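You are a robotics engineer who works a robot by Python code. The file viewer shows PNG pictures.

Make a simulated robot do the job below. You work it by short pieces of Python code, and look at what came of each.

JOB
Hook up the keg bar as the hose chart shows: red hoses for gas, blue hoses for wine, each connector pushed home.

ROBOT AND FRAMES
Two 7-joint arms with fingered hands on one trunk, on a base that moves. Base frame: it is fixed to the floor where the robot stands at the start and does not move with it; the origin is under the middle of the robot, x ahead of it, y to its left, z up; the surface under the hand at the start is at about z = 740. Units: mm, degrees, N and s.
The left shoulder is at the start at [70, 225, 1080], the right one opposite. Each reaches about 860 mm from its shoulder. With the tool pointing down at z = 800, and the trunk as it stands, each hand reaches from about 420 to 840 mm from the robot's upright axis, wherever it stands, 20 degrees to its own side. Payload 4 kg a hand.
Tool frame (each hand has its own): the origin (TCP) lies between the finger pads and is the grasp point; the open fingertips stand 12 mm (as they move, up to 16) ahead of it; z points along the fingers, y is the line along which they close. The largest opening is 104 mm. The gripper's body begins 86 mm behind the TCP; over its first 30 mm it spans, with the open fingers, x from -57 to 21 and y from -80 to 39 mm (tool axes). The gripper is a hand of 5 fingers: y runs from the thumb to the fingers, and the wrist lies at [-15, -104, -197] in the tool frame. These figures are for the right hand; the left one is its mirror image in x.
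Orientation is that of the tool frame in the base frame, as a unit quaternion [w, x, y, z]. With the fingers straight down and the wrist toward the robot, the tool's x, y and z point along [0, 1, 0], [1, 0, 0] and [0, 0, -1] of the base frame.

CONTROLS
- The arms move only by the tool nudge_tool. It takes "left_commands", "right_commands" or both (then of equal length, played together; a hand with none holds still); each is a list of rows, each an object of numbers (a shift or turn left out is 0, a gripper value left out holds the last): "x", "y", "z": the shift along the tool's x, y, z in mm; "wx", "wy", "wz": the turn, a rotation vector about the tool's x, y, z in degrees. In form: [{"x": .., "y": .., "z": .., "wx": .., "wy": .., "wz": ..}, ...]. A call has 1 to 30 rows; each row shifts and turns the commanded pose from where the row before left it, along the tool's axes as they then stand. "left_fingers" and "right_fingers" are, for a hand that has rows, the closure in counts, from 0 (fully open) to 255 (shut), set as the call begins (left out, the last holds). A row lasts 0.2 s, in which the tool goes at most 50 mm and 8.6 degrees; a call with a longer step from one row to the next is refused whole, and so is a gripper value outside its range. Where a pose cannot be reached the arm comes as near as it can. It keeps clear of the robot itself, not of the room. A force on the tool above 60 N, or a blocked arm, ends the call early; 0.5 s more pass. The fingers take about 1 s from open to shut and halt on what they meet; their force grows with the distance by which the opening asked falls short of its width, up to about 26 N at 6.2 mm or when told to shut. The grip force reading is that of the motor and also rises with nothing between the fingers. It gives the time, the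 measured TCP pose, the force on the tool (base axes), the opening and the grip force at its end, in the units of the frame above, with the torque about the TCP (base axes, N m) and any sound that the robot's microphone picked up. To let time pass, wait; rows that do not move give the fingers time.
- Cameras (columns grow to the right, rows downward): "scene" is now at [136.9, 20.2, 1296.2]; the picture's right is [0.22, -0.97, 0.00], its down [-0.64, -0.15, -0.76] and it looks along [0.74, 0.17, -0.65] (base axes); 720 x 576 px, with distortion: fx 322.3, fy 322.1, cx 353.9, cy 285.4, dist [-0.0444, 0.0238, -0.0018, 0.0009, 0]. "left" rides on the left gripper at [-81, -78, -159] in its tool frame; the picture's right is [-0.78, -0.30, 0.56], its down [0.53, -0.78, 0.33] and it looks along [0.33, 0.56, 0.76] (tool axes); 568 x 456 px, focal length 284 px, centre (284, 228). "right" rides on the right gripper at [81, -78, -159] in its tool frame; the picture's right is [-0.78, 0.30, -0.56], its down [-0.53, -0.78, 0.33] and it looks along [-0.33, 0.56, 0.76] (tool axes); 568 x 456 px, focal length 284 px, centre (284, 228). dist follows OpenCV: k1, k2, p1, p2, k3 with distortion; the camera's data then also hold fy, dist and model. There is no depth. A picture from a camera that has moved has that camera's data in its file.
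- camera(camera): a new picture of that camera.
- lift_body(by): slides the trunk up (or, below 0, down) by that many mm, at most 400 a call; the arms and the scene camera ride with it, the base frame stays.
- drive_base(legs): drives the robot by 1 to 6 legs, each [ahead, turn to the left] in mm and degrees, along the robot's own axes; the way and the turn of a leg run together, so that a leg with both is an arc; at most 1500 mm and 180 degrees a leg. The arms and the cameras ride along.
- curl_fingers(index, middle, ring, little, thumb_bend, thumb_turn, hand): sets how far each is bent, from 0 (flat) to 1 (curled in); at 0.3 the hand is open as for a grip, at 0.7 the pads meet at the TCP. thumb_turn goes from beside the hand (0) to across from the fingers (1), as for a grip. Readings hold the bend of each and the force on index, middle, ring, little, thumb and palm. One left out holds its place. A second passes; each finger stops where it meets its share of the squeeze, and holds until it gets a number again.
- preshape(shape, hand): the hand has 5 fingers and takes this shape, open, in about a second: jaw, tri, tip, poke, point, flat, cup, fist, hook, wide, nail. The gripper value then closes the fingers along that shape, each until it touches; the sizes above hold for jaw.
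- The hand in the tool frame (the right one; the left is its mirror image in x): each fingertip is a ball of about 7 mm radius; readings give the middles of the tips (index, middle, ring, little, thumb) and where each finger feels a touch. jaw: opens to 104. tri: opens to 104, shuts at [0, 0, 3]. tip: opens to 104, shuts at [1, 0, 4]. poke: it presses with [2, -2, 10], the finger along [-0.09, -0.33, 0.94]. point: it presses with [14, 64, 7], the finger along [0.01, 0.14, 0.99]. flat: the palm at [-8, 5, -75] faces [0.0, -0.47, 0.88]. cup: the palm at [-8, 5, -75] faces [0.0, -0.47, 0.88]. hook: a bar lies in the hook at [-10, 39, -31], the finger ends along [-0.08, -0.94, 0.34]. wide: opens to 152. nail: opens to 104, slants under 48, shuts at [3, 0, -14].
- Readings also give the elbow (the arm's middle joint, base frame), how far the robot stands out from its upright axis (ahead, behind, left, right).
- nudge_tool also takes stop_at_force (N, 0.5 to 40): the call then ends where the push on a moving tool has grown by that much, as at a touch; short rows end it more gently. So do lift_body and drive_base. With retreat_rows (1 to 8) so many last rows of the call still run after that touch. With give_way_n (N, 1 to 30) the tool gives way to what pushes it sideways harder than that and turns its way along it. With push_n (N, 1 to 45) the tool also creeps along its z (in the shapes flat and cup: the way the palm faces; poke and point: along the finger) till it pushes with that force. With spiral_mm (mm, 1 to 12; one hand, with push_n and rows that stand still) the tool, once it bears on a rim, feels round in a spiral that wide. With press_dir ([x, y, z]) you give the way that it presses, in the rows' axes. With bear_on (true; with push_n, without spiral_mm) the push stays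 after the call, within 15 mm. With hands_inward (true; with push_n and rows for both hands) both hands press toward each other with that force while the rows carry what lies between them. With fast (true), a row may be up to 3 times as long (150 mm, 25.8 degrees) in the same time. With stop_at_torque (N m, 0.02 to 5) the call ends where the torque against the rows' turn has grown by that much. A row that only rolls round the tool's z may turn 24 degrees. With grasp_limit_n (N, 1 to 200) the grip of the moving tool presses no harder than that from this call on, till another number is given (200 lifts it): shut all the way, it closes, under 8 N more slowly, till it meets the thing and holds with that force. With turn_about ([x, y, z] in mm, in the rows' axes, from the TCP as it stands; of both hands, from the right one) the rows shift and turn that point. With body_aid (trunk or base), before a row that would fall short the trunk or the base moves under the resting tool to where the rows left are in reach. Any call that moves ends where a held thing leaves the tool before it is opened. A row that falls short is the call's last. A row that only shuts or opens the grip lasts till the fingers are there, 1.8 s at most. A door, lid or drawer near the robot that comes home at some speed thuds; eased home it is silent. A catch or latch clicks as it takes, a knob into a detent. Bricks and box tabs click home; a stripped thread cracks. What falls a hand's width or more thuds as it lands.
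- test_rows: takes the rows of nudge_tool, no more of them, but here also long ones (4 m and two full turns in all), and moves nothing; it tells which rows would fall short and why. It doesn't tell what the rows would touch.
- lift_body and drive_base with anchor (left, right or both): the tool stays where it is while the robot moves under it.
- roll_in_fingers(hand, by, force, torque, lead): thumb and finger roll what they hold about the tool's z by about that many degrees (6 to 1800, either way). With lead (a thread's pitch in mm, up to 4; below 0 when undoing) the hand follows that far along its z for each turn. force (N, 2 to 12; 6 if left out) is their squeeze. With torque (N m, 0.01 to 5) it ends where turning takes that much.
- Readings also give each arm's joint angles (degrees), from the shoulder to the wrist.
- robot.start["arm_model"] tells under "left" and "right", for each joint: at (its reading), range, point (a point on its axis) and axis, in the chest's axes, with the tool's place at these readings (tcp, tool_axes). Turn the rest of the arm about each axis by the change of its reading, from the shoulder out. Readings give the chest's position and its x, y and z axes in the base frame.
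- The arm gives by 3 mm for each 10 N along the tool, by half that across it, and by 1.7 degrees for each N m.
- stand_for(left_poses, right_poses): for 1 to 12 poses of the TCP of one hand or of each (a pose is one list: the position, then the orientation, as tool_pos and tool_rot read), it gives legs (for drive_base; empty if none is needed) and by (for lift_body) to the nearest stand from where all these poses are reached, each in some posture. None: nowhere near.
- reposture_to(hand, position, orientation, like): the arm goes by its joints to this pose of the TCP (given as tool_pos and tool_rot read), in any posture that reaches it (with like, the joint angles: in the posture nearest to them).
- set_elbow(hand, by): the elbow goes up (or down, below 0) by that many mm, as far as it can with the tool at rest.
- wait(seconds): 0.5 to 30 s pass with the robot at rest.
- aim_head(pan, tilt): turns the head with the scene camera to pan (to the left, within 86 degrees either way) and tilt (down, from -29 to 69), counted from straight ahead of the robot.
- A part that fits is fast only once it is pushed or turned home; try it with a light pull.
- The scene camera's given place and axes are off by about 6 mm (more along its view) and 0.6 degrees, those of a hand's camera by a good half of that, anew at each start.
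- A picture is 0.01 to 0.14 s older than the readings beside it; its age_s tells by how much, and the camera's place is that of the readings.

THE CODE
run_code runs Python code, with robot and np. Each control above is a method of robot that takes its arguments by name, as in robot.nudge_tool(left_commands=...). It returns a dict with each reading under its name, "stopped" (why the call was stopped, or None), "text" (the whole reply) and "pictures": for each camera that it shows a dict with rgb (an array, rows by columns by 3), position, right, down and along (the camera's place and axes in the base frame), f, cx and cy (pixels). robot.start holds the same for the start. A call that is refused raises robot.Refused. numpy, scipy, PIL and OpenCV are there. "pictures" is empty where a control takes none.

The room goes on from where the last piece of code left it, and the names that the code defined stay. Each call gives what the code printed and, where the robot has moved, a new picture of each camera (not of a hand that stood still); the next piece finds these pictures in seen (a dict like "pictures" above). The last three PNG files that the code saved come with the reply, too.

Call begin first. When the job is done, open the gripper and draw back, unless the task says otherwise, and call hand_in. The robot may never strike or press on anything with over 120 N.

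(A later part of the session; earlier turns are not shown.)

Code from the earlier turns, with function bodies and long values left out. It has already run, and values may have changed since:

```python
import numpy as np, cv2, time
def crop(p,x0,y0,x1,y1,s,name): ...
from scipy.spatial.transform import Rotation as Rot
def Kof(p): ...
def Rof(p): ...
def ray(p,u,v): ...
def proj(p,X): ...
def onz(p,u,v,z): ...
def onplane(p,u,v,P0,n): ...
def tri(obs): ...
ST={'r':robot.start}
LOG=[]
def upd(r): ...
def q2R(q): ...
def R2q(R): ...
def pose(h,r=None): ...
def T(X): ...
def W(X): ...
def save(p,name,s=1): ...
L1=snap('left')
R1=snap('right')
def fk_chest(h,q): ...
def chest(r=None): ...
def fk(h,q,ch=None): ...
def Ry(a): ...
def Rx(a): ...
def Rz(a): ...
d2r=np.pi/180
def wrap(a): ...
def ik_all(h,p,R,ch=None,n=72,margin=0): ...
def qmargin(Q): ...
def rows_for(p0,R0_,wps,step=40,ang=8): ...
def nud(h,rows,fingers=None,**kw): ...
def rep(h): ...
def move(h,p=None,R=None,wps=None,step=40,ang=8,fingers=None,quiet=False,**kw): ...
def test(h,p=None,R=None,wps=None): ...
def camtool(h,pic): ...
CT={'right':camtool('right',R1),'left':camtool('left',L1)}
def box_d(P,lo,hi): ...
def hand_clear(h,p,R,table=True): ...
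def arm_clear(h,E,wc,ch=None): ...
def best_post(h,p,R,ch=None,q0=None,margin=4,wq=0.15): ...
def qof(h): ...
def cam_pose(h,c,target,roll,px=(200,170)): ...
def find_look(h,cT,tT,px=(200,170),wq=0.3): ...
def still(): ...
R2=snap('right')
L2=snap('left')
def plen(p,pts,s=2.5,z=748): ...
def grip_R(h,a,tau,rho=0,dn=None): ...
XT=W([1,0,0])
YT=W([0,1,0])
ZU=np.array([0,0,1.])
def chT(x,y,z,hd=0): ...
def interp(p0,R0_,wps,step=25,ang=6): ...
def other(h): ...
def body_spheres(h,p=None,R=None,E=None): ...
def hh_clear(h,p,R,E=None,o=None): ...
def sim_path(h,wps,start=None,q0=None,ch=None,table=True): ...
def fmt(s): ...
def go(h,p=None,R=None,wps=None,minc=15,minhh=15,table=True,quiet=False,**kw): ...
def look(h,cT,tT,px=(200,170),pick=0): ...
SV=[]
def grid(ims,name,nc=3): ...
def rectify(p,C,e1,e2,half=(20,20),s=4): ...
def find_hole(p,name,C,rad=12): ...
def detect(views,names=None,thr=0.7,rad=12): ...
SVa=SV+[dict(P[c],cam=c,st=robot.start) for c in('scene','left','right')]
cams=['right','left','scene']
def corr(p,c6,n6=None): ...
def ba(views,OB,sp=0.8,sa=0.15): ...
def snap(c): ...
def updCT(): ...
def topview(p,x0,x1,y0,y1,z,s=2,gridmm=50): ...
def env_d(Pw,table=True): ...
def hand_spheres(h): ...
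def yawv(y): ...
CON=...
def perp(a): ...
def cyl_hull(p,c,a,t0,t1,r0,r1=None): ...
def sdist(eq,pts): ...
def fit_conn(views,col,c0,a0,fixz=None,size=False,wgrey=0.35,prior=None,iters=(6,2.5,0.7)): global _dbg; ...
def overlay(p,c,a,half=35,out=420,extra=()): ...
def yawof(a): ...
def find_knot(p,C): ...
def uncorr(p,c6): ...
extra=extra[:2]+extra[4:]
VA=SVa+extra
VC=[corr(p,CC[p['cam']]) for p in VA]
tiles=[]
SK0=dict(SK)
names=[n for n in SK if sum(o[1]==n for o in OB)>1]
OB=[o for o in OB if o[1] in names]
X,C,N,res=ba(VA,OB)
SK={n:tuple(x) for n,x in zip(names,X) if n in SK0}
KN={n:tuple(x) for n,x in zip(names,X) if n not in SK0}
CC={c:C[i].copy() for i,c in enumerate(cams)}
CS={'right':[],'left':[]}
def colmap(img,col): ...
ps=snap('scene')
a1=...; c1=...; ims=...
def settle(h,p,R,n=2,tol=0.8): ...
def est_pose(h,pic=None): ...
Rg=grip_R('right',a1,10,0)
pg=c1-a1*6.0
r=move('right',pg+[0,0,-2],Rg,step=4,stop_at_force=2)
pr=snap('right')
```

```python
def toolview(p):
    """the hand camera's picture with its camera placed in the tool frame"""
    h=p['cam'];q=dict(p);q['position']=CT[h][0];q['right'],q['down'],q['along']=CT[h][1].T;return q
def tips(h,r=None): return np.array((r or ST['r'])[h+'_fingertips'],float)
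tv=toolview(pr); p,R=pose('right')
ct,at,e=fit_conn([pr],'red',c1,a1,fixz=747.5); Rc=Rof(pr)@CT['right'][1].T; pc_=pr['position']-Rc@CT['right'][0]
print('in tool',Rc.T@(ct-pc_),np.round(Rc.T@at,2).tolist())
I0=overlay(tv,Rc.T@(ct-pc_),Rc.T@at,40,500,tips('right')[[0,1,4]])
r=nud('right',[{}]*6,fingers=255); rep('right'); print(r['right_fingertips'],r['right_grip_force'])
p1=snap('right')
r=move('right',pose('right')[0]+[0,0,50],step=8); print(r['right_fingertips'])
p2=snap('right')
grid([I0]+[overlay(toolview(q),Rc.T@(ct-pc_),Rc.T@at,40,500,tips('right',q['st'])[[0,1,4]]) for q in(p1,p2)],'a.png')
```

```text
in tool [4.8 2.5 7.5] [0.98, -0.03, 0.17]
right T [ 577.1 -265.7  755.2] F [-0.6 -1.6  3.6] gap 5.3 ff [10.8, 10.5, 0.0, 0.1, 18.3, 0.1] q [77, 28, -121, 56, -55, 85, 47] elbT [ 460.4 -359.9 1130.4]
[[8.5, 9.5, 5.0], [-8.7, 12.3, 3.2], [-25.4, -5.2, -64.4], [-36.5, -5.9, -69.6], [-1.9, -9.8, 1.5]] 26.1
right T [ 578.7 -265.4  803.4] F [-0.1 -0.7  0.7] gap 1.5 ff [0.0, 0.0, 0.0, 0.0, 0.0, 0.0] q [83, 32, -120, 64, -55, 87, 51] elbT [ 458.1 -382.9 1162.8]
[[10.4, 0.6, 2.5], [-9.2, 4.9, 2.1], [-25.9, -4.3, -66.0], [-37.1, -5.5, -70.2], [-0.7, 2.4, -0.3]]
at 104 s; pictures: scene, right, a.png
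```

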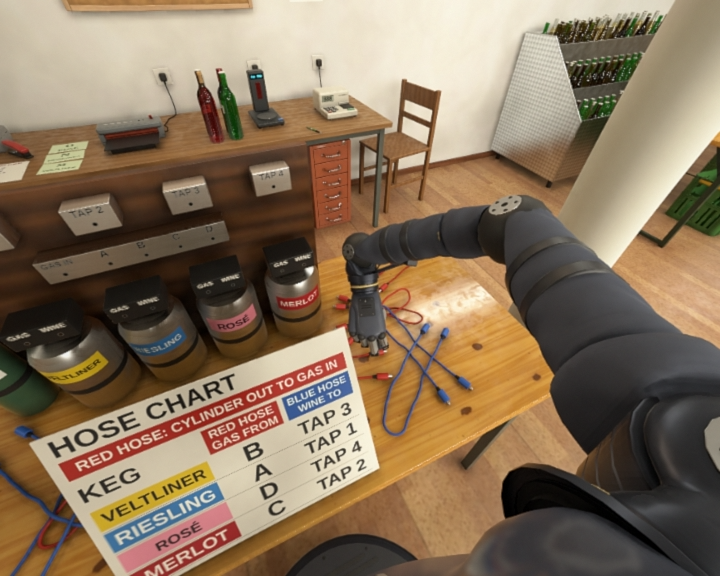

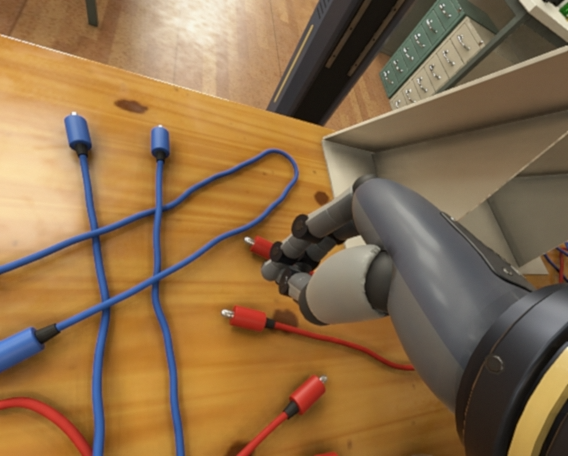

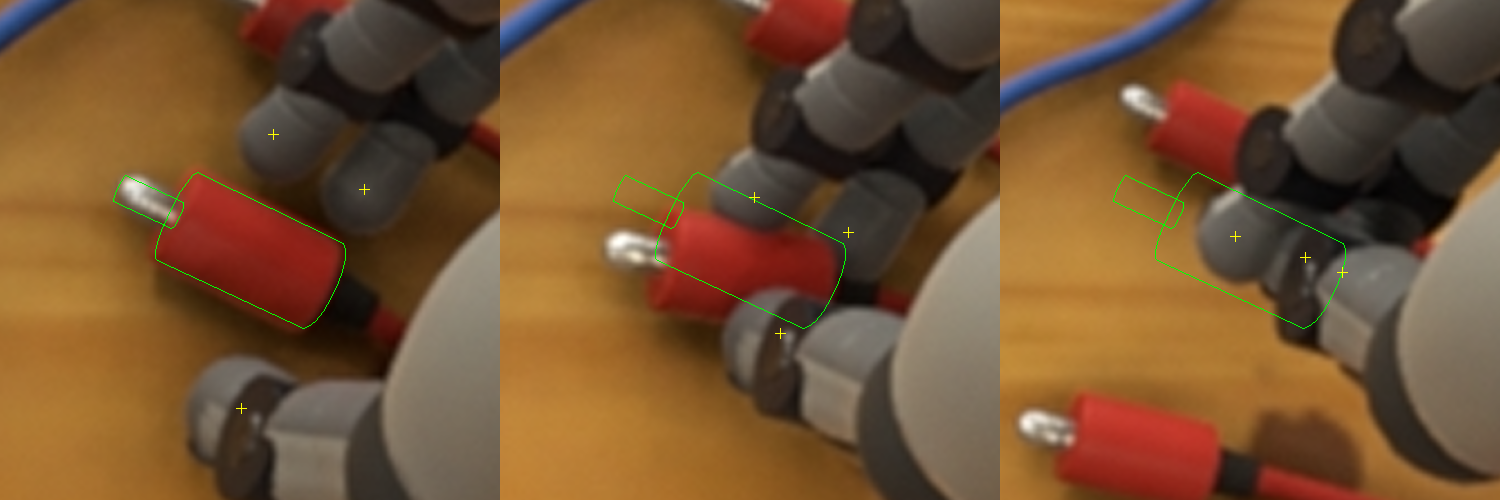

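```python
go('right',W([560,-320,950]),fingers=170)
go('right',wps=[(W([560,-330,1020]),grip_R('right',yawv(-45),10,0)),(W([520,-280,1120]),grip_R('right',yawv(40),10,0))])
upd(robot.aim_head(pan=0,tilt=35)); ps=snap('scene'); print(T(ps['position']))
cam=ps['position']
def find_show(h,pT,xdirs,q0=None):
    out=[]
    for xd in xdirs:
        xd=np.array(xd,float);xd/=np.linalg.norm(xd);e,f=perp(xd)
        for t in range(0,360,15):
            z=np.cos(t*d2r)*e+np.sin(t*d2r)*f; R=np.array([xd,np.cross(z,xd),z]).T
            b=best_post(h,W(pT),R,q0=qof(h),wq=0.2)
            if b and hand_clear(h,W(pT),R)[0]>30:
                Pc=(W(pT)+hand_spheres(h)[0]@R.T-chest()[0])@chest()[1]
                hd=(np.minimum(box_d(Pc,[-130,-150,-900],[120,150,80]),box_d(Pc,[-80,-90,0],[160,90,300]))-hand_spheres(h)[1]).min()
                out.append((b['sc'],t,R,b,hd))
    out.sort(key=lambda t:-t[0]);return out
pT=np.array([450,-20,1270.]); v=W(pT)-cam; v/=np.linalg.norm(v)
for o in find_show('right',pT,[v,-v])[:6]: print(o[1],np.round(T(o[2].T),1).tolist(),o[3]['q'],o[3]['m'],o[3]['ds'],o[4])
```

```text
right T [ 559.2 -321.3  950. ] F [-0.1  0.4  0.5] gap 34.9 ff [0.0, 0.1, 0.0, 0.0, 0.1, 0.0] q [102, 46, -121, 80, -53, 99, 56] elbT [ 410.1 -449.  1243.8]
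right T [ 519.1 -279.4 1122.7] F [-0.   0.3 -0.9] gap 34.9 ff [0.1, 0.1, 0.0, 0.1, 0.0, 0.0] q [136, 64, -115, 138, -102, 98, -60] elbT [ 288.  -511.4 1318.5]
[ 240.8   -0.9 1429.3]
165 [[0.8, -0.1, -0.6], [-0.6, -0.2, -0.8], [-0.1, 1.0, -0.2]] [ 98.5  45.1 -64.  111.1 -33.9  81.    7. ] 32.92679463160931 186.47643685492804 133.7099702584934
150 [[0.8, -0.1, -0.6], [-0.6, -0.5, -0.7], [-0.2, 0.9, -0.4]] [118.6  38.5 -87.2 100.9 -22.8  90.   -4.4] 25.019785929838008 166.69670166258578 142.76664009131127
180 [[0.8, -0.1, -0.6], [-0.6, 0.1, -0.8], [0.1, 1.0, -0.0]] [ 93.7  54.5 -63.2 121.4 -34.8  63.8   5. ] 22.577775357218968 199.88699303382054 125.03247782362496
60 [[-0.8, 0.1, 0.6], [0.4, 0.8, 0.4], [-0.5, 0.5, -0.7]] [  59.6   15.2  -12.3  115.5  -75.1   91.9 -150.6] 21.397419064937026 129.16086528231455 161.6814012584766
195 [[0.8, -0.1, -0.6], [-0.6, 0.3, -0.8], [0.2, 0.9, 0.2]] [ 85.2  62.  -59.8 131.6 -37.8  45.9   4.1] 12.38949036752274 192.32520398682442 117.32551955590793
45 [[-0.8, 0.1, 0.6], [0.5, 0.7, 0.6], [-0.4, 0.7, -0.6]] [  53.2   32.   -17.9  125.5  -73.    64.8 -153.3] 18.45296180504664 155.19715644509228 146.9892044922791
at 111 s; pictures: scene, right
```

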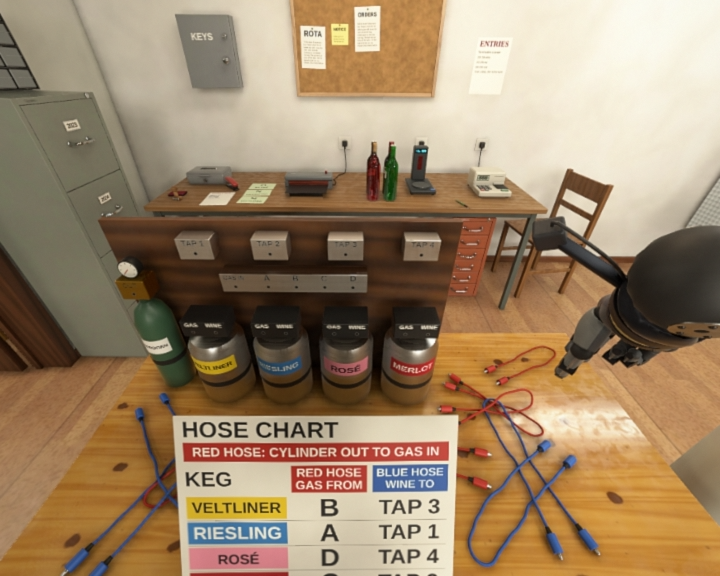

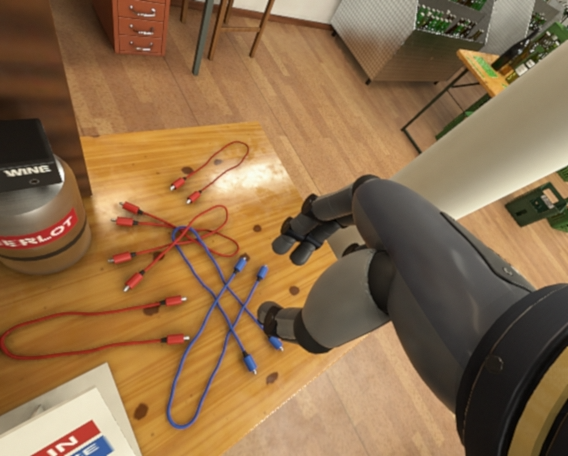

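```python
pT=np.array([420,-10,1300.]); v=W(pT)-cam; v/=np.linalg.norm(v)
o=find_show('right',pT,[v])[0]
go('right',wps=[(W([480,-150,1250]),grip_R('right',yawv(20),10,40)),(W(pT),o[2])])
ims=[]
for sh in('tri','tip','nail'):
    upd(robot.preshape(shape=sh,hand='right'))
    for f in(190,215):
        r=nud('right',[{}]*4,fingers=f); ps=snap('scene'); p,R=pose('right')
        print(sh,f,r['right_finger_gap'],r['right_fingertips'])
        I=rectify(ps,p-R[:,2]*30,R[:,1],-R[:,2],(60,55),4.2).copy()
        for t in tips('right'): cv2.circle(I,(int((t[1]+60)*4.2),int((t[2]+85)*4.2)),3,(255,255,0),-1)
        cv2.putText(I,'%s %d'%(sh,f),(5,20),0,0.7,(255,255,0)); ims.append(I)
grid([ims[i] for i in(0,2,4,1,3,5)],'a.png')
```

```text
right T [ 420.1  -10.3 1300.6] F [ 0.2 -0.  -0.4] gap 34.9 ff [0.0, 0.1, 0.1, 0.0, 0.0, 0.0] q [133, 46, -100, 112, -12, 72, -12] elbT [ 353.3 -448.7 1370.4]
tri 190 26.2 [[9.1, 19.7, 4.4], [-7.8, 19.7, 3.9], [-24.9, -7.2, -56.1], [-37.7, -8.1, -62.3], [0.2, -21.2, 3.2]]
tri 215 15.5 [[8.5, 15.4, 4.1], [-9.4, 15.5, 4.0], [-24.9, -7.2, -56.1], [-35.9, -7.8, -61.3], [0.6, -15.4, 3.6]]
tip 190 25.0 [[-0.7, 19.7, 3.6], [-9.2, -3.9, -46.7], [-24.9, -6.5, -55.9], [-35.9, -7.8, -61.3], [0.5, -21.2, 3.0]]
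tip 215 17.3 [[0.5, 13.7, 4.6], [-9.2, -3.9, -46.7], [-24.4, -6.2, -54.8], [-37.0, -8.1, -62.1], [0.5, -15.4, 2.7]]
nail 190 26.1 [[1.9, 20.9, -13.5], [-9.2, -3.9, -46.7], [-24.4, -6.2, -54.8], [-37.0, -8.1, -62.1], [2.2, -21.6, -15.3]]
nail 215 16.3 [[2.8, 15.3, -13.9], [-9.2, -3.9, -46.7], [-24.4, -6.2, -54.8], [-36.3, -8.4, -62.1], [3.7, -15.2, -15.0]]
at 128 s; pictures: scene, right, a.png
```

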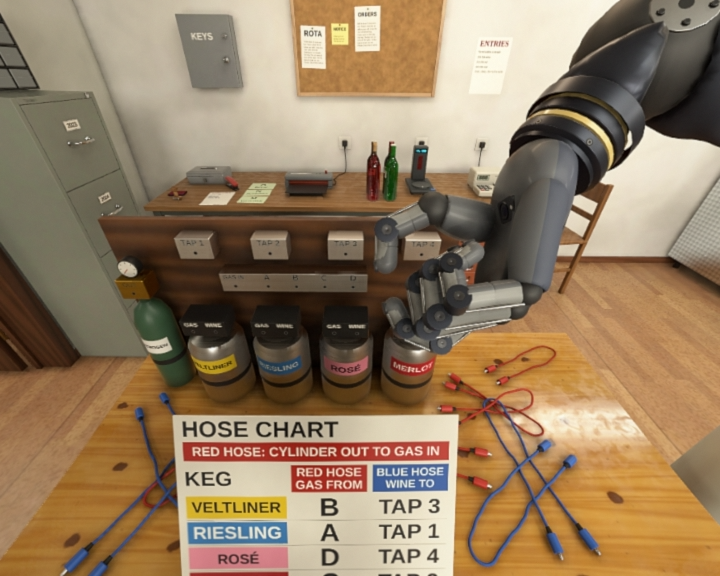

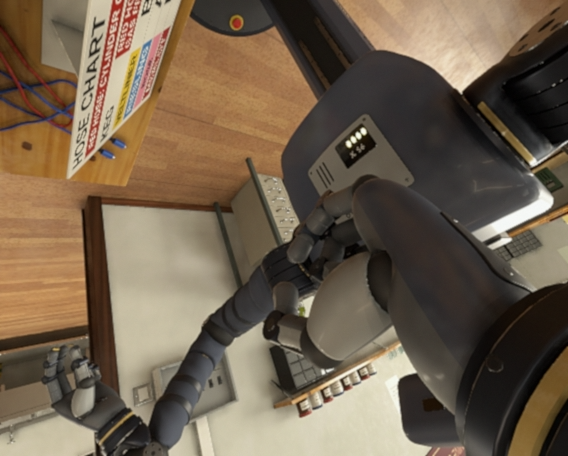

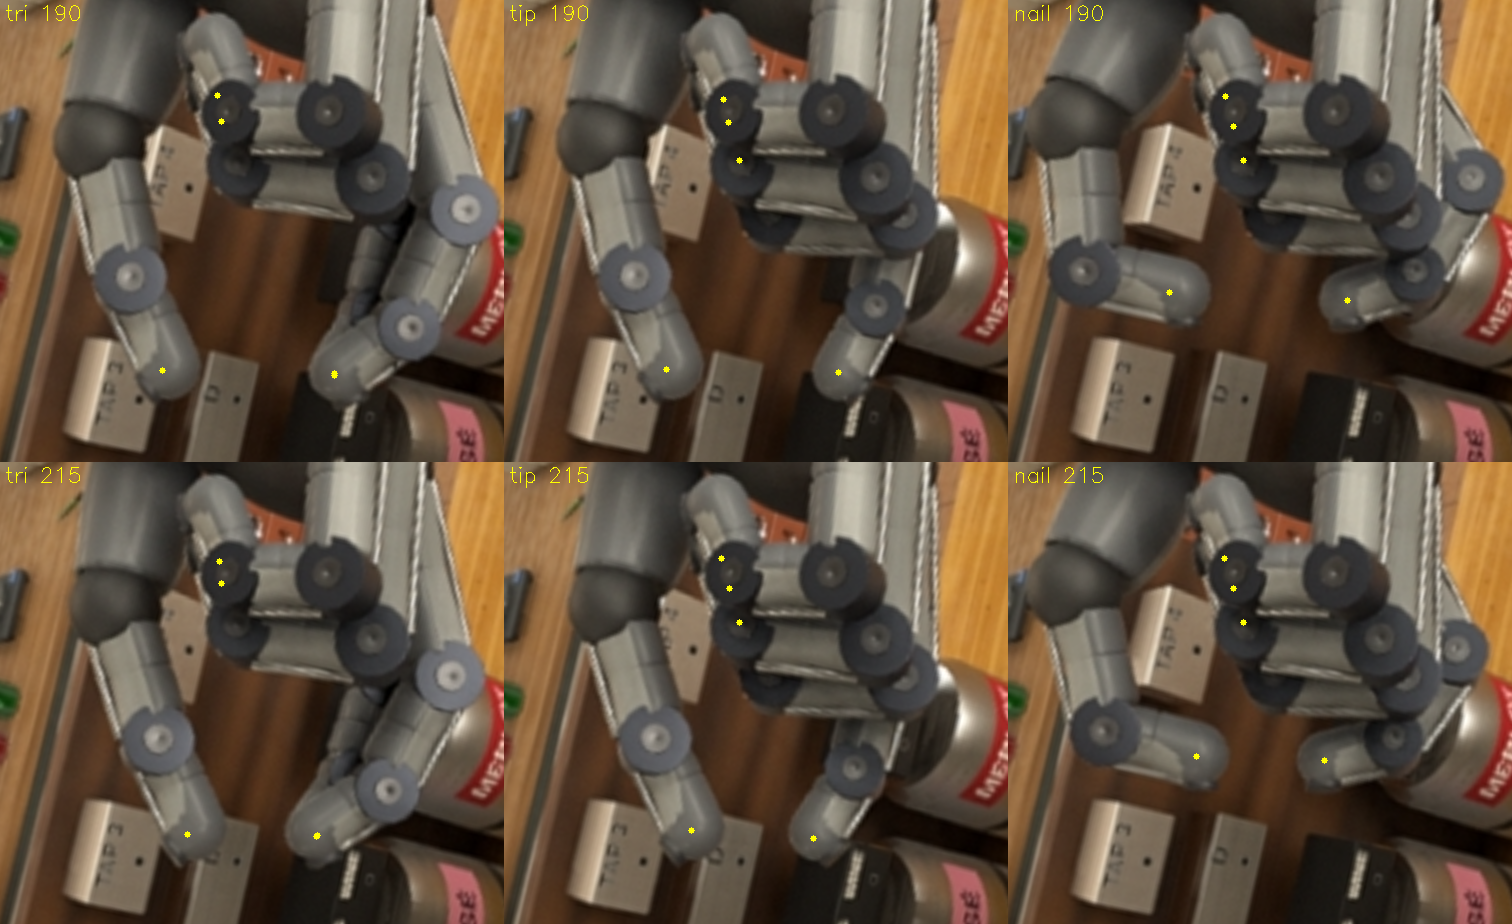

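```python
upd(robot.preshape(shape='tip',hand='right'))
upd(robot.aim_head(pan=-25,tilt=45))
go('right',wps=[(W([480,-150,1250]),grip_R('right',yawv(20),10,40)),(W([540,-300,1100]),grip_R('right',yawv(0),10,0))],fingers=185)
Rg=grip_R('right',yawv(-122),25,0)
go('right',wps=[(W([570,-330,1000]),grip_R('right',yawv(-55),15,0)),(W([577,-280,900]),Rg),(W([577,-272,785]),Rg)])
still();pr=snap('right');ps=snap('scene')
c1,a1,e=fit_conn([pr],'red',W([577,-271,747.5]),yawv(-125),fixz=747.5); print(T(c1),yawof(a1),e)
grid([overlay(p,c1,a1,out=400) for p in (pr,ps)],'a.png')
```

```text
right T [ 541.2 -299.7 1098.5] F [ 0.9 -0.4  0. ] gap 29.9 ff [0.1, 0.0, 0.1, 0.0, 0.0, 0.1] q [134, 49, -125, 125, -90, 106, -22] elbT [ 344.1 -460.9 1360.9]
right T [ 576.6 -270.9  784.9] F [ 0.5  0.3 -0.4] gap 29.9 ff [0.0, 0.0, 0.0, 0.1, 0.1, 0.0] q [78, 21, -125, 47, -51, 94, 58] elbT [ 474.2 -327.1 1132.5]
[ 602.2 -270.3  747.5] -170.74147652374194 0.2592980373429688
at 139 s; pictures: scene, right, a.png
```

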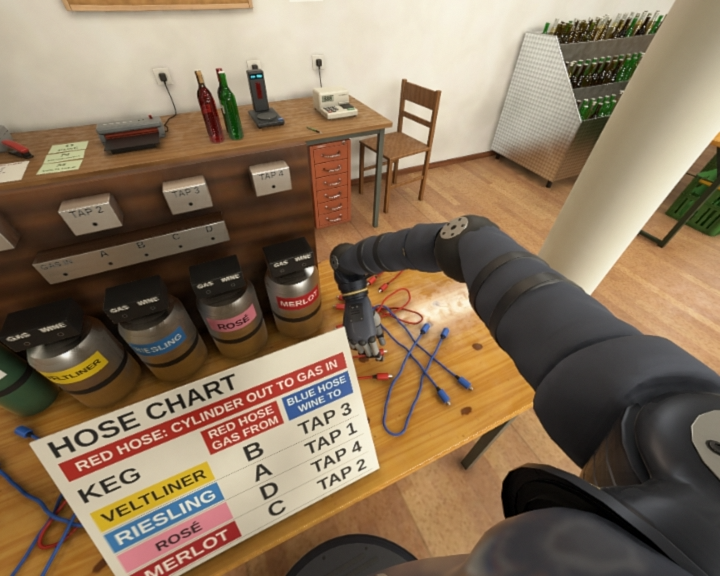

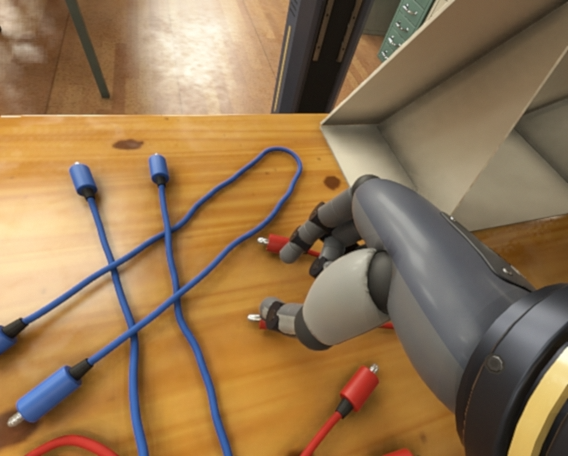

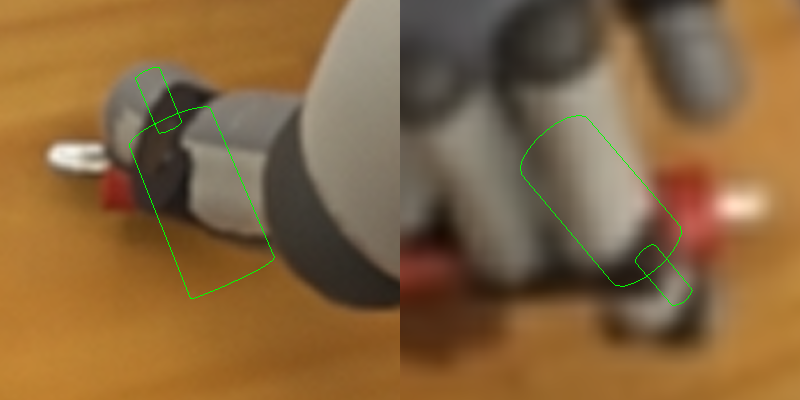

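```python
def find_conns(p,reg,z=747.5):
    x0,x1,y0,y1=reg;s=2;I=topview(p,x0,x1,y0,y1,z,s,0);out=[]
    for col in('red','blue'):
        m=(colmap(I,col)[0]>0.5).astype(np.uint8)
        m=cv2.morphologyEx(m,cv2.MORPH_OPEN,cv2.getStructuringElement(cv2.MORPH_ELLIPSE,(21,21)))
        n,lab,stt,cen=cv2.connectedComponentsWithStats(m)
        for i in range(1,n):
            if not 180*4<stt[i][4]<750*4: continue
            v,u=np.nonzero(lab==i);Pp=np.stack([x1-(v+.5)/s,y1-(u+.5)/s],1);c=Pp.mean(0)
            d=np.linalg.eigh(np.cov(Pp.T))[1][:,1];best=None
            for sg in(1,-1):
                a=W([sg*d[0],sg*d[1],0]);cc=W([c[0],c[1],z])
                J=rectify(p,cc,a,np.cross(ZU,a),(45,6),2)
                mm=colmap(J,col)[0].mean(0);sc=mm[:36].mean()-mm[-36:].mean()
                if best is None or sc>best[0]: best=(sc,cc,a)
            out.append((col,best[1],best[2]))
    return out
def locate(p,col,cT,rad=45,z=747.5):
    L_=[o for o in find_conns(p,(cT[0]-rad-25,cT[0]+rad+25,cT[1]-rad-25,cT[1]+rad+25),z) if o[0]==col]
    o=min(L_,key=lambda o:np.linalg.norm(T(o[1])[:2]-cT[:2]))
    c,a,e=fit_conn([p],col,o[1],o[2],fixz=z,iters=(2.5,0.7)); print('located',T(c),'yaw %.1f'%yawof(a),'err %.2f'%e); return c,a
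Rg=grip_R('right',yawv(-120),25,0)
go('right',W([597,-270,790])-yawv(-120)*28,Rg); still();pr=snap('right');ps=snap('scene')
c1,a1=locate(pr,'red',np.array([597,-270]))
grid([overlay(p,c1,a1,out=400) for p in (pr,ps)],'a.png')
```

```text
Traceback (most recent call last):
  File "code31", line 24, in <module>
    go('right',W([597,-270,790])-yawv(-120)*28,Rg); still();pr=snap('right');ps=snap('scene')
    ~~^^^^^^^^^^^^^^^^^^^^^^^^^^^^^^^^^^^^^^^^^^^^
  File "code14", line 39, in go
    raise RuntimeError('path refused: '+fmt(s)+' | '+t[:400])
RuntimeError: path refused: hand -13 kegs#2 arm -12 self 129 hh 677 jump 11 m 14 fail None q [75, 11, -126, 29, -50, 101, 52] | every row is in reach
right fingertips at the last pose, as now bent (base frame): [[625.0, -131.0, 786.0], [658.0, -111.0, 828.0], [667.0, -96.0, 829.0], [673.0, -83.0, 830.0], [665.0, -145.0, 787.0]]
at 139 s; pictures: scene
```

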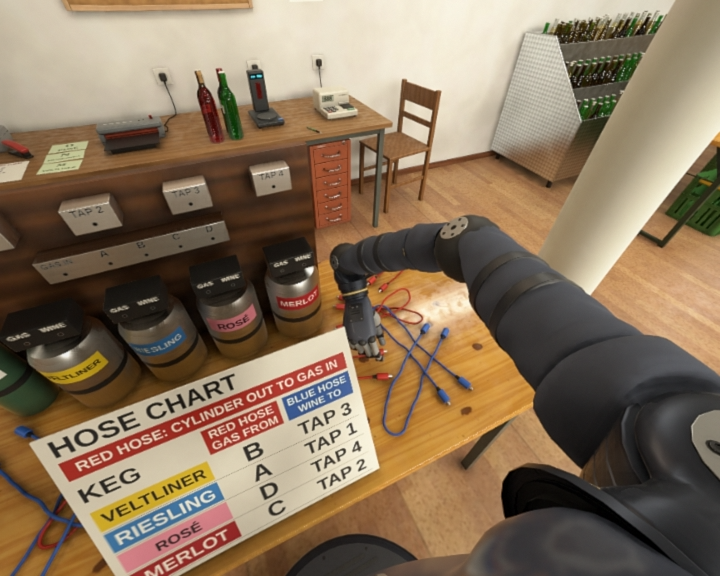

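```python
p,R=pose('right');print(hand_clear('right',p,R))
go('right',W([600,-300,800]),grip_R('right',yawv(-115),10,0),fingers=120); still();pr=snap('right');ps=snap('scene')
for o in find_conns(pr,(480,660,-340,-200)): print(o[0],T(o[1]),yawof(o[2]))
save(topview(pr,480,660,-340,-200,747.5,4,20),'a.png')
for cT,yw in[((597,-270),-112),((534,-252),-116)]:
    for tau in(15,20,25):
        R=grip_R('right',yawv(yw),tau,0);p=W([*cT,752]);print(cT,tau,hand_clear('right',p,R,False),best_post('right',p,R))
```

```text
(np.float64(19.577213606432238), 'kegs', 2)
right T [ 602.2 -301.3  799.3] F [-0.3 -0.   0.1] gap 54.1 ff [0.1, 0.1, 0.1, 0.0, 0.0, 0.0] q [82, 30, -122, 52, -53, 91, 43] elbT [ 460.  -372.4 1153.7]
red [ 655.5 -224.1  747.5] 99.91019550923356
red [ 595.7 -270.3  747.5] 76.81327615820676
(597, -270) 15 (np.float64(17.92470103791014), 'kegs', 2) {'q': array([  74.9,   19.9, -123.2,   42.3,  124.9,  -91.2, -137.3]), 'E': array([ 521. , -232.4, 1114.9]), 'm': np.float64(23.827185430838668), 'd': np.float64(17.85258904977401), 'ds': np.float64(143.72500623764176), 'sc': np.float64(53.75347995572567)}
(597, -270) 20 (np.float64(1.8647979771280774), 'kegs', 2) {'q': array([  74.3,   15.7, -127.1,   37.3,  126.3,  -93.7, -136. ]), 'E': array([ 521.5, -209.4, 1109.3]), 'm': np.float64(19.94616695386577), 'd': np.float64(1.7617159684733394), 'ds': np.float64(136.19492134256421), 'sc': np.float64(41.82702493810244)}
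(597, -270) 25 (np.float64(-13.480151013759368), 'kegs', 2) {'q': array([  71.8,   11.9, -125.8,   30.7,  -57.1,   98.2,   45.3]), 'E': array([ 517.1, -188.2, 1094.8]), 'm': np.float64(16.770849539724736), 'd': np.float64(-13.604442653292907), 'ds': np.float64(127.18539918441698), 'sc': np.float64(30.968628213078283)}
(534, -252) 15 (np.float64(47.29715370461078), 'kegs', 2) {'q': array([  70.8,   32.7, -108.4,   66.9,  112.2,  -87.7, -119. ]), 'E': array([ 500.8, -302.9, 1107.1]), 'm': np.float64(27.3055238046191), 'd': np.float64(47.05487099708182), 'ds': np.float64(162.49536581465236), 'sc': np.float64(69.52743549854091)}
(534, -252) 20 (np.float64(32.466647551484215), 'kegs', 2) {'q': array([  72.4,   28.9, -113.1,   63.5,  114.3,  -89.1, -117.1]), 'E': array([ 508.9, -282.1, 1110.1]), 'm': np.float64(25.854451312938394), 'd': np.float64(32.18213564469721), 'ds': np.float64(157.0629619962068), 'sc': np.float64(62.091067822348606)}
(534, -252) 25 (np.float64(18.54670338396943), 'kegs', 2) {'q': array([  75.6,   23.7, -122.7,   59.7,  120.9,  -88.7, -116.9]), 'E': array([ 519.1, -253.7, 1120.5]), 'm': np.float64(24.267963810242023), 'd': np.float64(18.225435292136865), 'ds': np.float64(150.62842416053016), 'sc': np.float64(54.380681456310455)}
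at 140 s; pictures: scene, right, a.png
```

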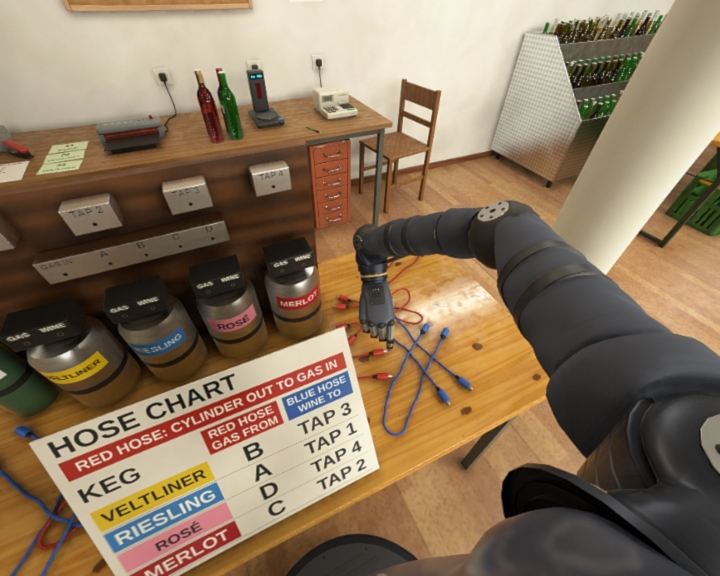

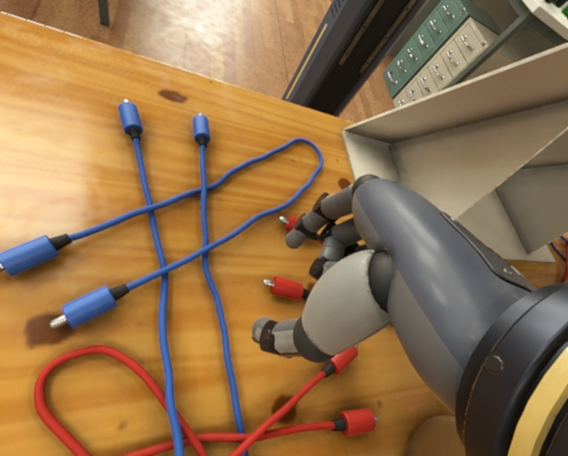

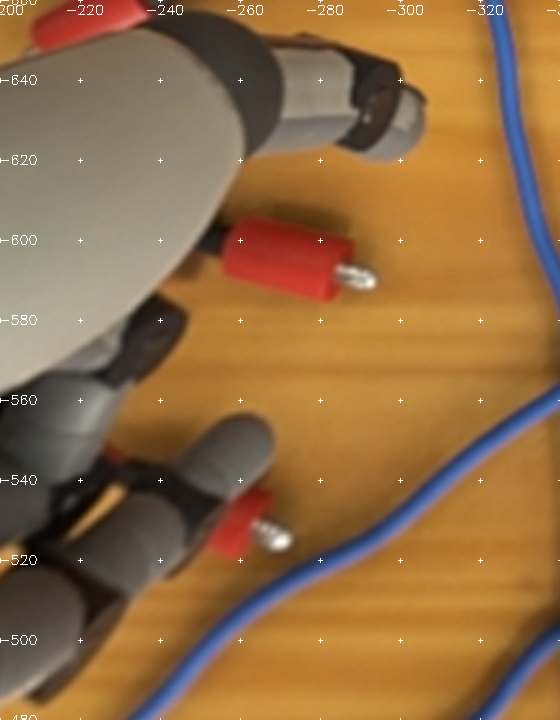

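```python
BALL=np.array([0.,0,3.5])
def cam_to_tool(pic):
    h=pic['cam'];Rc=Rof(pic)@CT[h][1].T; return pic['position']-Rc@CT[h][0],Rc
def hover(h,col,c,a,tau,dz=14,f=196,rho=0,show=True):
    R=grip_R(h,a,tau,rho); move(h,c-R@BALL+[0,0,dz],R,fingers=f,quiet=True,step=20); still()
    pic=snap(h); c2,a2,e=fit_conn([pic],col,c,a,fixz=747.5,iters=(2.5,0.7))
    pc_,Rc=cam_to_tool(pic); d=c2-(pc_+Rc@BALL)
    print('conn',T(c2),'yaw %.1f err %.2f'%(yawof(a2),e),'offset along %.1f side %.1f z %.1f'%(d@a2,d@np.cross(ZU,a2),d[2]),'gap',ST['r'][h+'_finger_gap'])
    return c2,a2,d,pic
c1=W([534.2,-252.3,747.5]);a1=yawv(-116)
R=grip_R('right',a1,22,0); go('right',c1+[0,0,50],R,fingers=196)
c1,a1,d,pic=hover('right','red',c1,a1,22)
save(overlay(pic,c1,a1,45,600),'a.png'); print(tips('right'))
```

```text
right T [ 531.7 -251.4  796.8] F [0.3 0.7 0.2] gap 24.8 ff [0.0, 0.0, 0.0, 0.0, 0.1, 0.1] q [84, 29, -125, 71, -56, 87, 66] elbT [ 466.5 -367.7 1164.6]
conn [ 534.3 -251.4  747.5] yaw -111.9 err 0.11 offset along -0.5 side -1.8 z -15.6 gap 23.1
[[  0.   18.2   3.7]
 [ -7.3  -4.2 -46.5]
 [-24.9  -6.7 -55.2]
 [-37.2  -8.1 -62.2]
 [  1.1 -20.2   2.3]]
at 143 s; pictures: scene, right, a.png
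```

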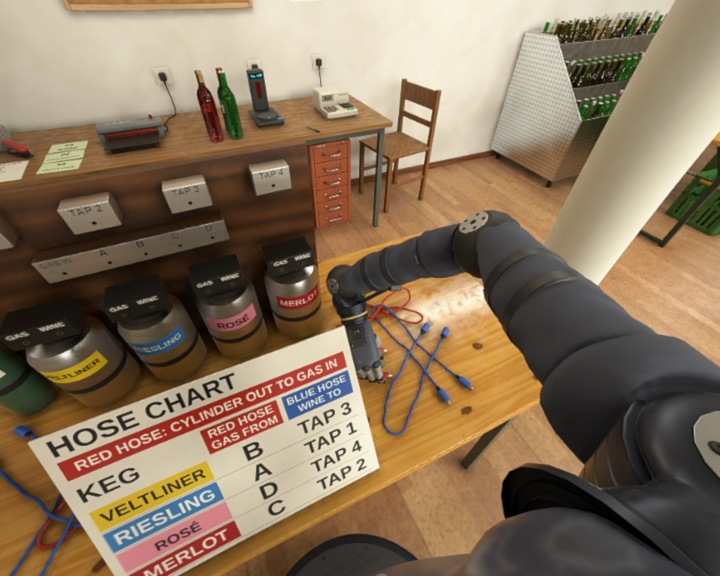

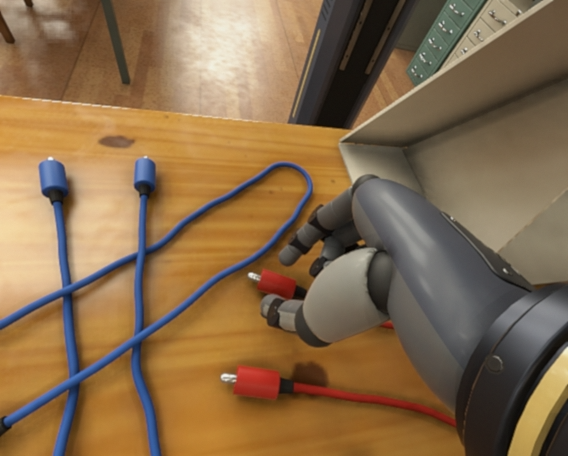

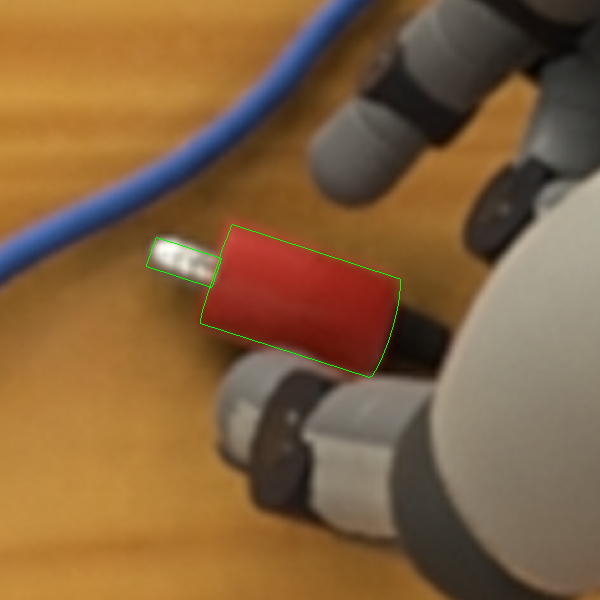

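```python
def press_kw(h,dirW,n):
    R=pose(h)[1]; return dict(push_n=n,press_dir=[float(v) for v in R.T@np.array(dirW,float)])
def pinch_table(h,c,a,tau,d=None,force=8,rho=-2):
    R=grip_R(h,a,tau,rho); p0,R0_=pose(h)
    tgt=c-R@BALL if d is None else p0+R0_@BALL+d-R@BALL
    move(h,tgt+[0,0,8],R,quiet=True,step=10)
    r=move(h,tgt+[0,0,-2.5],R,step=2.5,stop_at_force=2,quiet=True); print('touch z %.1f'%pose(h)[0][2],T(r[h+'_force']))
    r=nud(h,[{}]*8,fingers=255,grasp_limit_n=force,**press_kw(h,[0,0,-1],2)); rep(h); print(tips(h)[[0,4]])
    return r
r=pinch_table('right',c1,a1,22,d); p1=snap('right')
r=move('right',pose('right')[0]+[0,0,24],step=6); print(tips('right')[[0,4]]); p2=snap('right')
at=grip_R('right',a1,22,0).T@a1
grid([overlay(toolview(q),BALL,at,40,500,tips('right',q['st'])[[0,4]]) for q in(p1,p2)],'a.png')
```

```text
STOPPED: stopped in row 3 (right hand): the force on the tool changed by as much as was asked; the commanded pose now lies on the row's line, as far along as the tool got
touch z 753.1 [-0.1  0.4  0.5]
right T [ 533.6 -250.2  752.7] F [-1.5 -0.2  1.1] gap 12.3 ff [7.5, 0.0, 0.0, 0.0, 7.3, 0.1] q [77, 24, -125, 61, -57, 88, 58] elbT [ 472.8 -338.5 1126.7]
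[[  0.3  12.    3.9]
 [ -0.3 -13.    2.7]]
right T [ 533.7 -251.1  776.9] F [-0.3 -0.7 -0.1] gap 11.7 ff [6.8, 0.0, 0.0, 0.0, 6.7, 0.1] q [80, 26, -124, 65, -57, 89, 60] elbT [ 471.6 -352.  1141. ]
[[  0.3  12.    3.9]
 [ -0.3 -13.    2.7]]
at 149 s; pictures: scene, right, a.png
```

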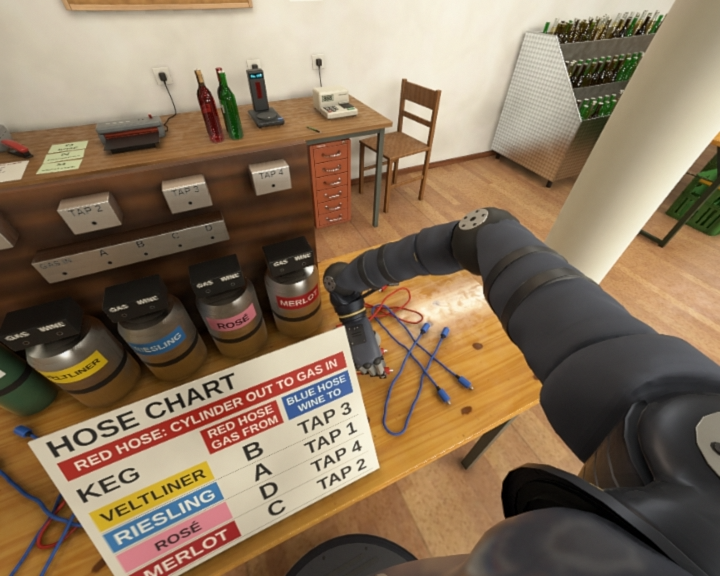

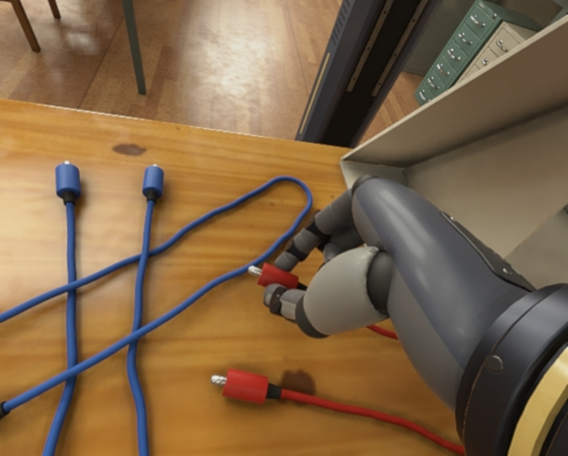

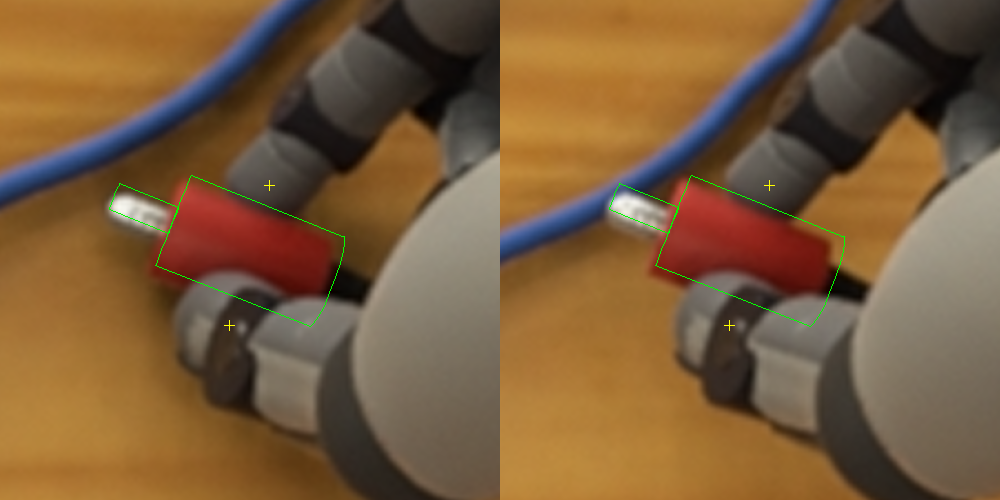

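```python
def inhand_img(h,pic=None,ca=None,out=450):
    pic=pic or snap(h); c,a=ca or (BALL,np.array([(1 if h=='right' else -1)*np.cos(22*d2r),0,np.sin(22*d2r)]))
    return overlay(toolview(pic),c,a,40,out,tips(h,pic['st'])[[0,4]])
go('right',W([545,-290,870]),step=12); i1=inhand_img('right')
go('right',W([560,-310,1020]),step=15); i2=inhand_img('right')
grid([i1,i2],'a.png')
```

```text
right T [ 546.2 -287.4  870.7] F [ 0.1  0.6 -0.1] gap 11.3 ff [6.5, 0.1, 0.1, 0.1, 6.6, 0.0] q [91, 34, -123, 73, -56, 98, 61] elbT [ 455.1 -387.8 1198.3]
STOPPED: stopped in row 6 (right hand): the held thing left the tool; the commanded pose is now the measured one
right T [ 551.9 -297.8  932.8] F [1.1 0.3 0.7] gap 0.1 ff [0.1, 0.0, 0.1, 0.0, 0.1, 0.0] q [98, 36, -123, 76, -54, 103, 62] elbT [ 444.1 -407.8 1234. ]
Traceback (most recent call last):
  File "code35", line 6, in <module>
    go('right',W([560,-310,1020]),step=15); i2=inhand_img('right')
    ~~^^^^^^^^^^^^^^^^^^^^^^^^^^^^^^^^^^^^
  File "code14", line 41, in go
    if r['stopped'] and not kw.get('stop_at_force'): raise RuntimeError('stopped '+r['stopped'])
                                                     ^^^^^^^^^^^^^^^^^^^^^^^^^^^^^^^^^^^^^^^^^^^
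RuntimeError: stopped stopped in row 6 (right hand): the held thing left the tool; the commanded pose is now the measured one
at 153 s; pictures: scene, right
```

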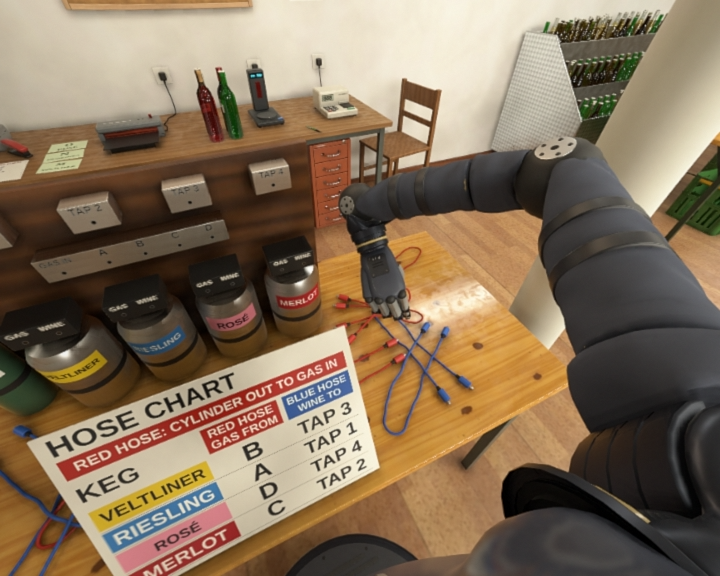

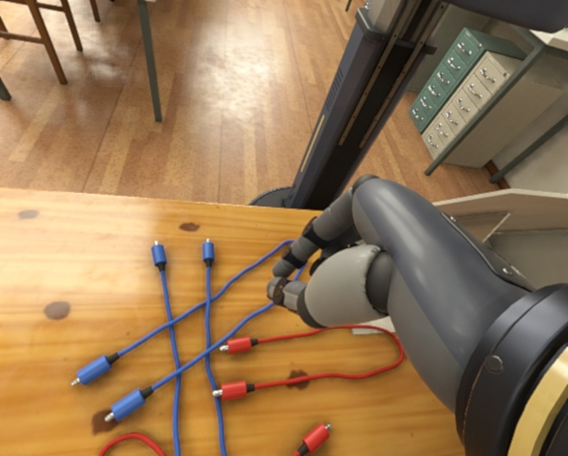

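```python
ps_=[q for q in LOG if q['cam']=='right'][-3:]
for q in ps_: print(q['st']['t'],q['st']['right_fingertips'][0],q['st']['right_fingertips'][4],q['st']['right_finger_gap'],q['st']['right_bend'])
print(ST['r']['text'])
at=np.array([np.cos(22*d2r),0,np.sin(22*d2r)])
def rawcrop(p,c,half,out):
    uv=proj(p,c);k=p['f']/np.linalg.norm(c-p['position']);hp=half*k;s=out/(2*hp)
    M=np.array([[s,0,out/2-s*uv[0]],[0,s,out/2-s*uv[1]]]);return cv2.warpAffine(p['rgb'],M,(out,out),flags=cv2.INTER_CUBIC)
grid([rawcrop(toolview(q),BALL,30,500) for q in ps_],'a.png')
```

```text
147.6 [0.3, 12.0, 3.9] [-0.3, -13.0, 2.7] 12.3 [0.66, 1.0, 1.0, 1.0, 0.66, 1.0]
148.6 [0.3, 12.0, 3.9] [-0.3, -13.0, 2.7] 11.7 [0.66, 1.0, 1.0, 1.0, 0.66, 1.0]
151.3 [0.3, 12.0, 3.9] [1.2, -12.4, 3.6] 11.3 [0.66, 1.0, 1.0, 1.0, 0.66, 1.0]
t: 153.0
left_tool_pos: [408.7, 559.5, 1210.4]
left_tool_rot: [0.145, 0.153, 0.965, -0.159]
left_force: [0.4, -0.2, 0.0]
left_torque: [0.01, 0.0, 0.0]
left_finger_gap: 20.5
left_grip_force: 0.0
left_shape: tri
left_bend: [0.61, 0.61, 0.95, 0.96, 0.63, 1.0]
left_finger forces: [0.0, 0.1, 0.0, 0.0, 0.0, 0.0]
left_fingertips: [[-7.8, 18.3, 4.6], [8.5, 18.2, 5.2], [24.8, -6.9, -55.4], [36.2, -7.7, -61.2], [0.7, -19.3, 3.1]]
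left_joint angles: [95.2, 91.5, -54.2, 110.1, 84.9, -107.2, 82.1]
left_elbow: [76.0, 576.6, 1217.4]
right_tool_pos: [595.2, -197.4, 932.8]
right_tool_rot: [-0.163, -0.619, 0.761, -0.106]
right_force: [1.0, 0.5, 0.7]
right_torque: [0.0, -0.01, 0.0]
right_finger_gap: 0.1
right_grip_force: 3.4
right_shape: tip
right_bend: [0.69, 0.93, 0.95, 0.96, 0.71, 1.0]
right_finger forces: [0.1, 0.0, 0.1, 0.0, 0.1, 0.0]
right_fingertips: [[0.6, 6.4, 3.5], [-8.7, -4.7, -48.5], [-25.4, -8.5, -56.2], [-35.5, -7.2, -62.5], [-0.2, -7.7, 2.3]]
right_joint angles: [98.2, 36.4, -123.1, 76.5, -53.5, 103.3, 62.1]
right_elbow: [508.2, -324.5, 1234.0]
right joints allow a turn about the tool's z of: [100.0, -240.0]
trunk travel left (down, up): [-699.0, 241.0]
robot x, y, heading: [102.3, 17.3, 10.2]
stands out: [650.0, 270.0, 617.0, 487.0]
chest position: [99.1, 18.1, 1203.9]
chest axes: [[0.9841, 0.1777, -0.0007], [-0.1777, 0.9841, 0.0], [0.0006, 0.0001, 1.0]]
head pan, tilt: [-25.0, 45.1]
heard: thud
stopped in row 6 (right hand): the held thing left the tool; the commanded pose is now the measured one
at 153 s; pictures: a.png
```

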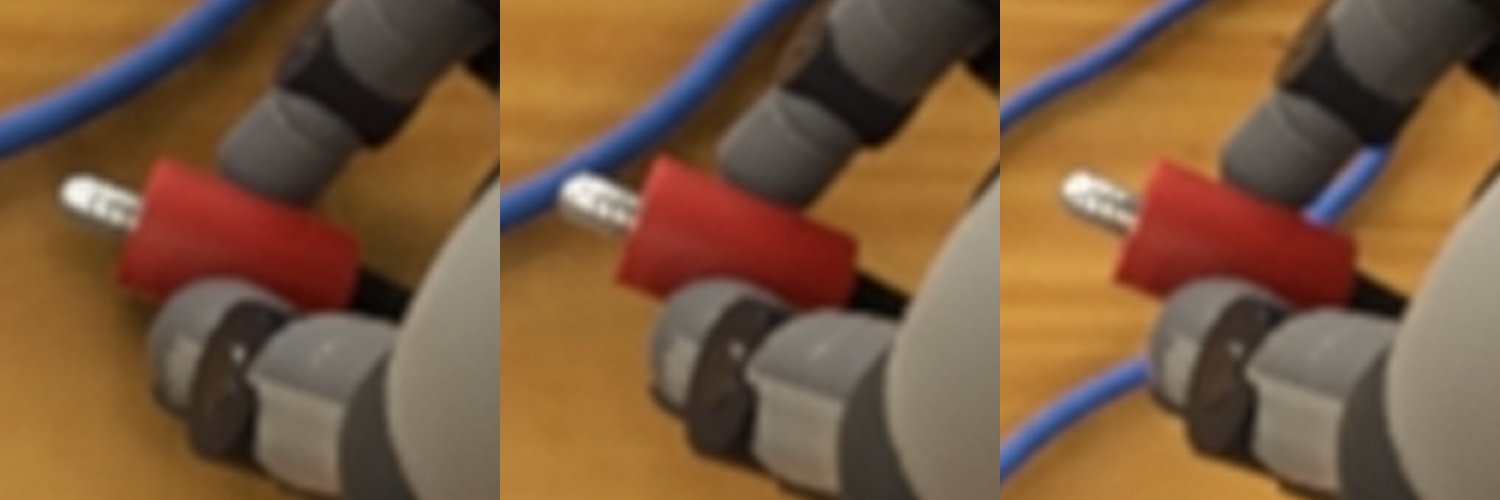

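```python
def upd(r):
    if 'left_tool_pos' in r: ST['r']=r
    if r.get('stopped'): print('STOPPED:',r['stopped'][:110])
    for l in r.get('text','').split('\n'):
        if l.startswith('heard'): print('>>',l)
    return r
upd(robot.preshape(shape='nail',hand='right'))
go('right',W([570,-270,830]),grip_R('right',yawv(-100),10,0),fingers=100); still(); pr=snap('right')
for o in find_conns(pr,(480,680,-400,-200)): print(o[0],T(o[1]),yawof(o[2]))
save(topview(pr,480,680,-400,-160,747.5,4,20),'a.png')
```

```text
right T [ 568.9 -269.6  829.3] F [-0.5 -0.   0.4] gap 64.7 ff [0.0, 0.0, 0.0, 0.1, 0.1, 0.0] q [87, 33, -120, 72, -61, 91, 46] elbT [ 458.1 -385.9 1179.2]
red [ 654.8 -224.6  747.5] 116.46584215642062
red [ 604.1 -312.4  747.5] -85.42404955891513
red [ 557.4 -306.6  747.5] -80.54016091321694
at 156 s; pictures: scene, right, a.png
```

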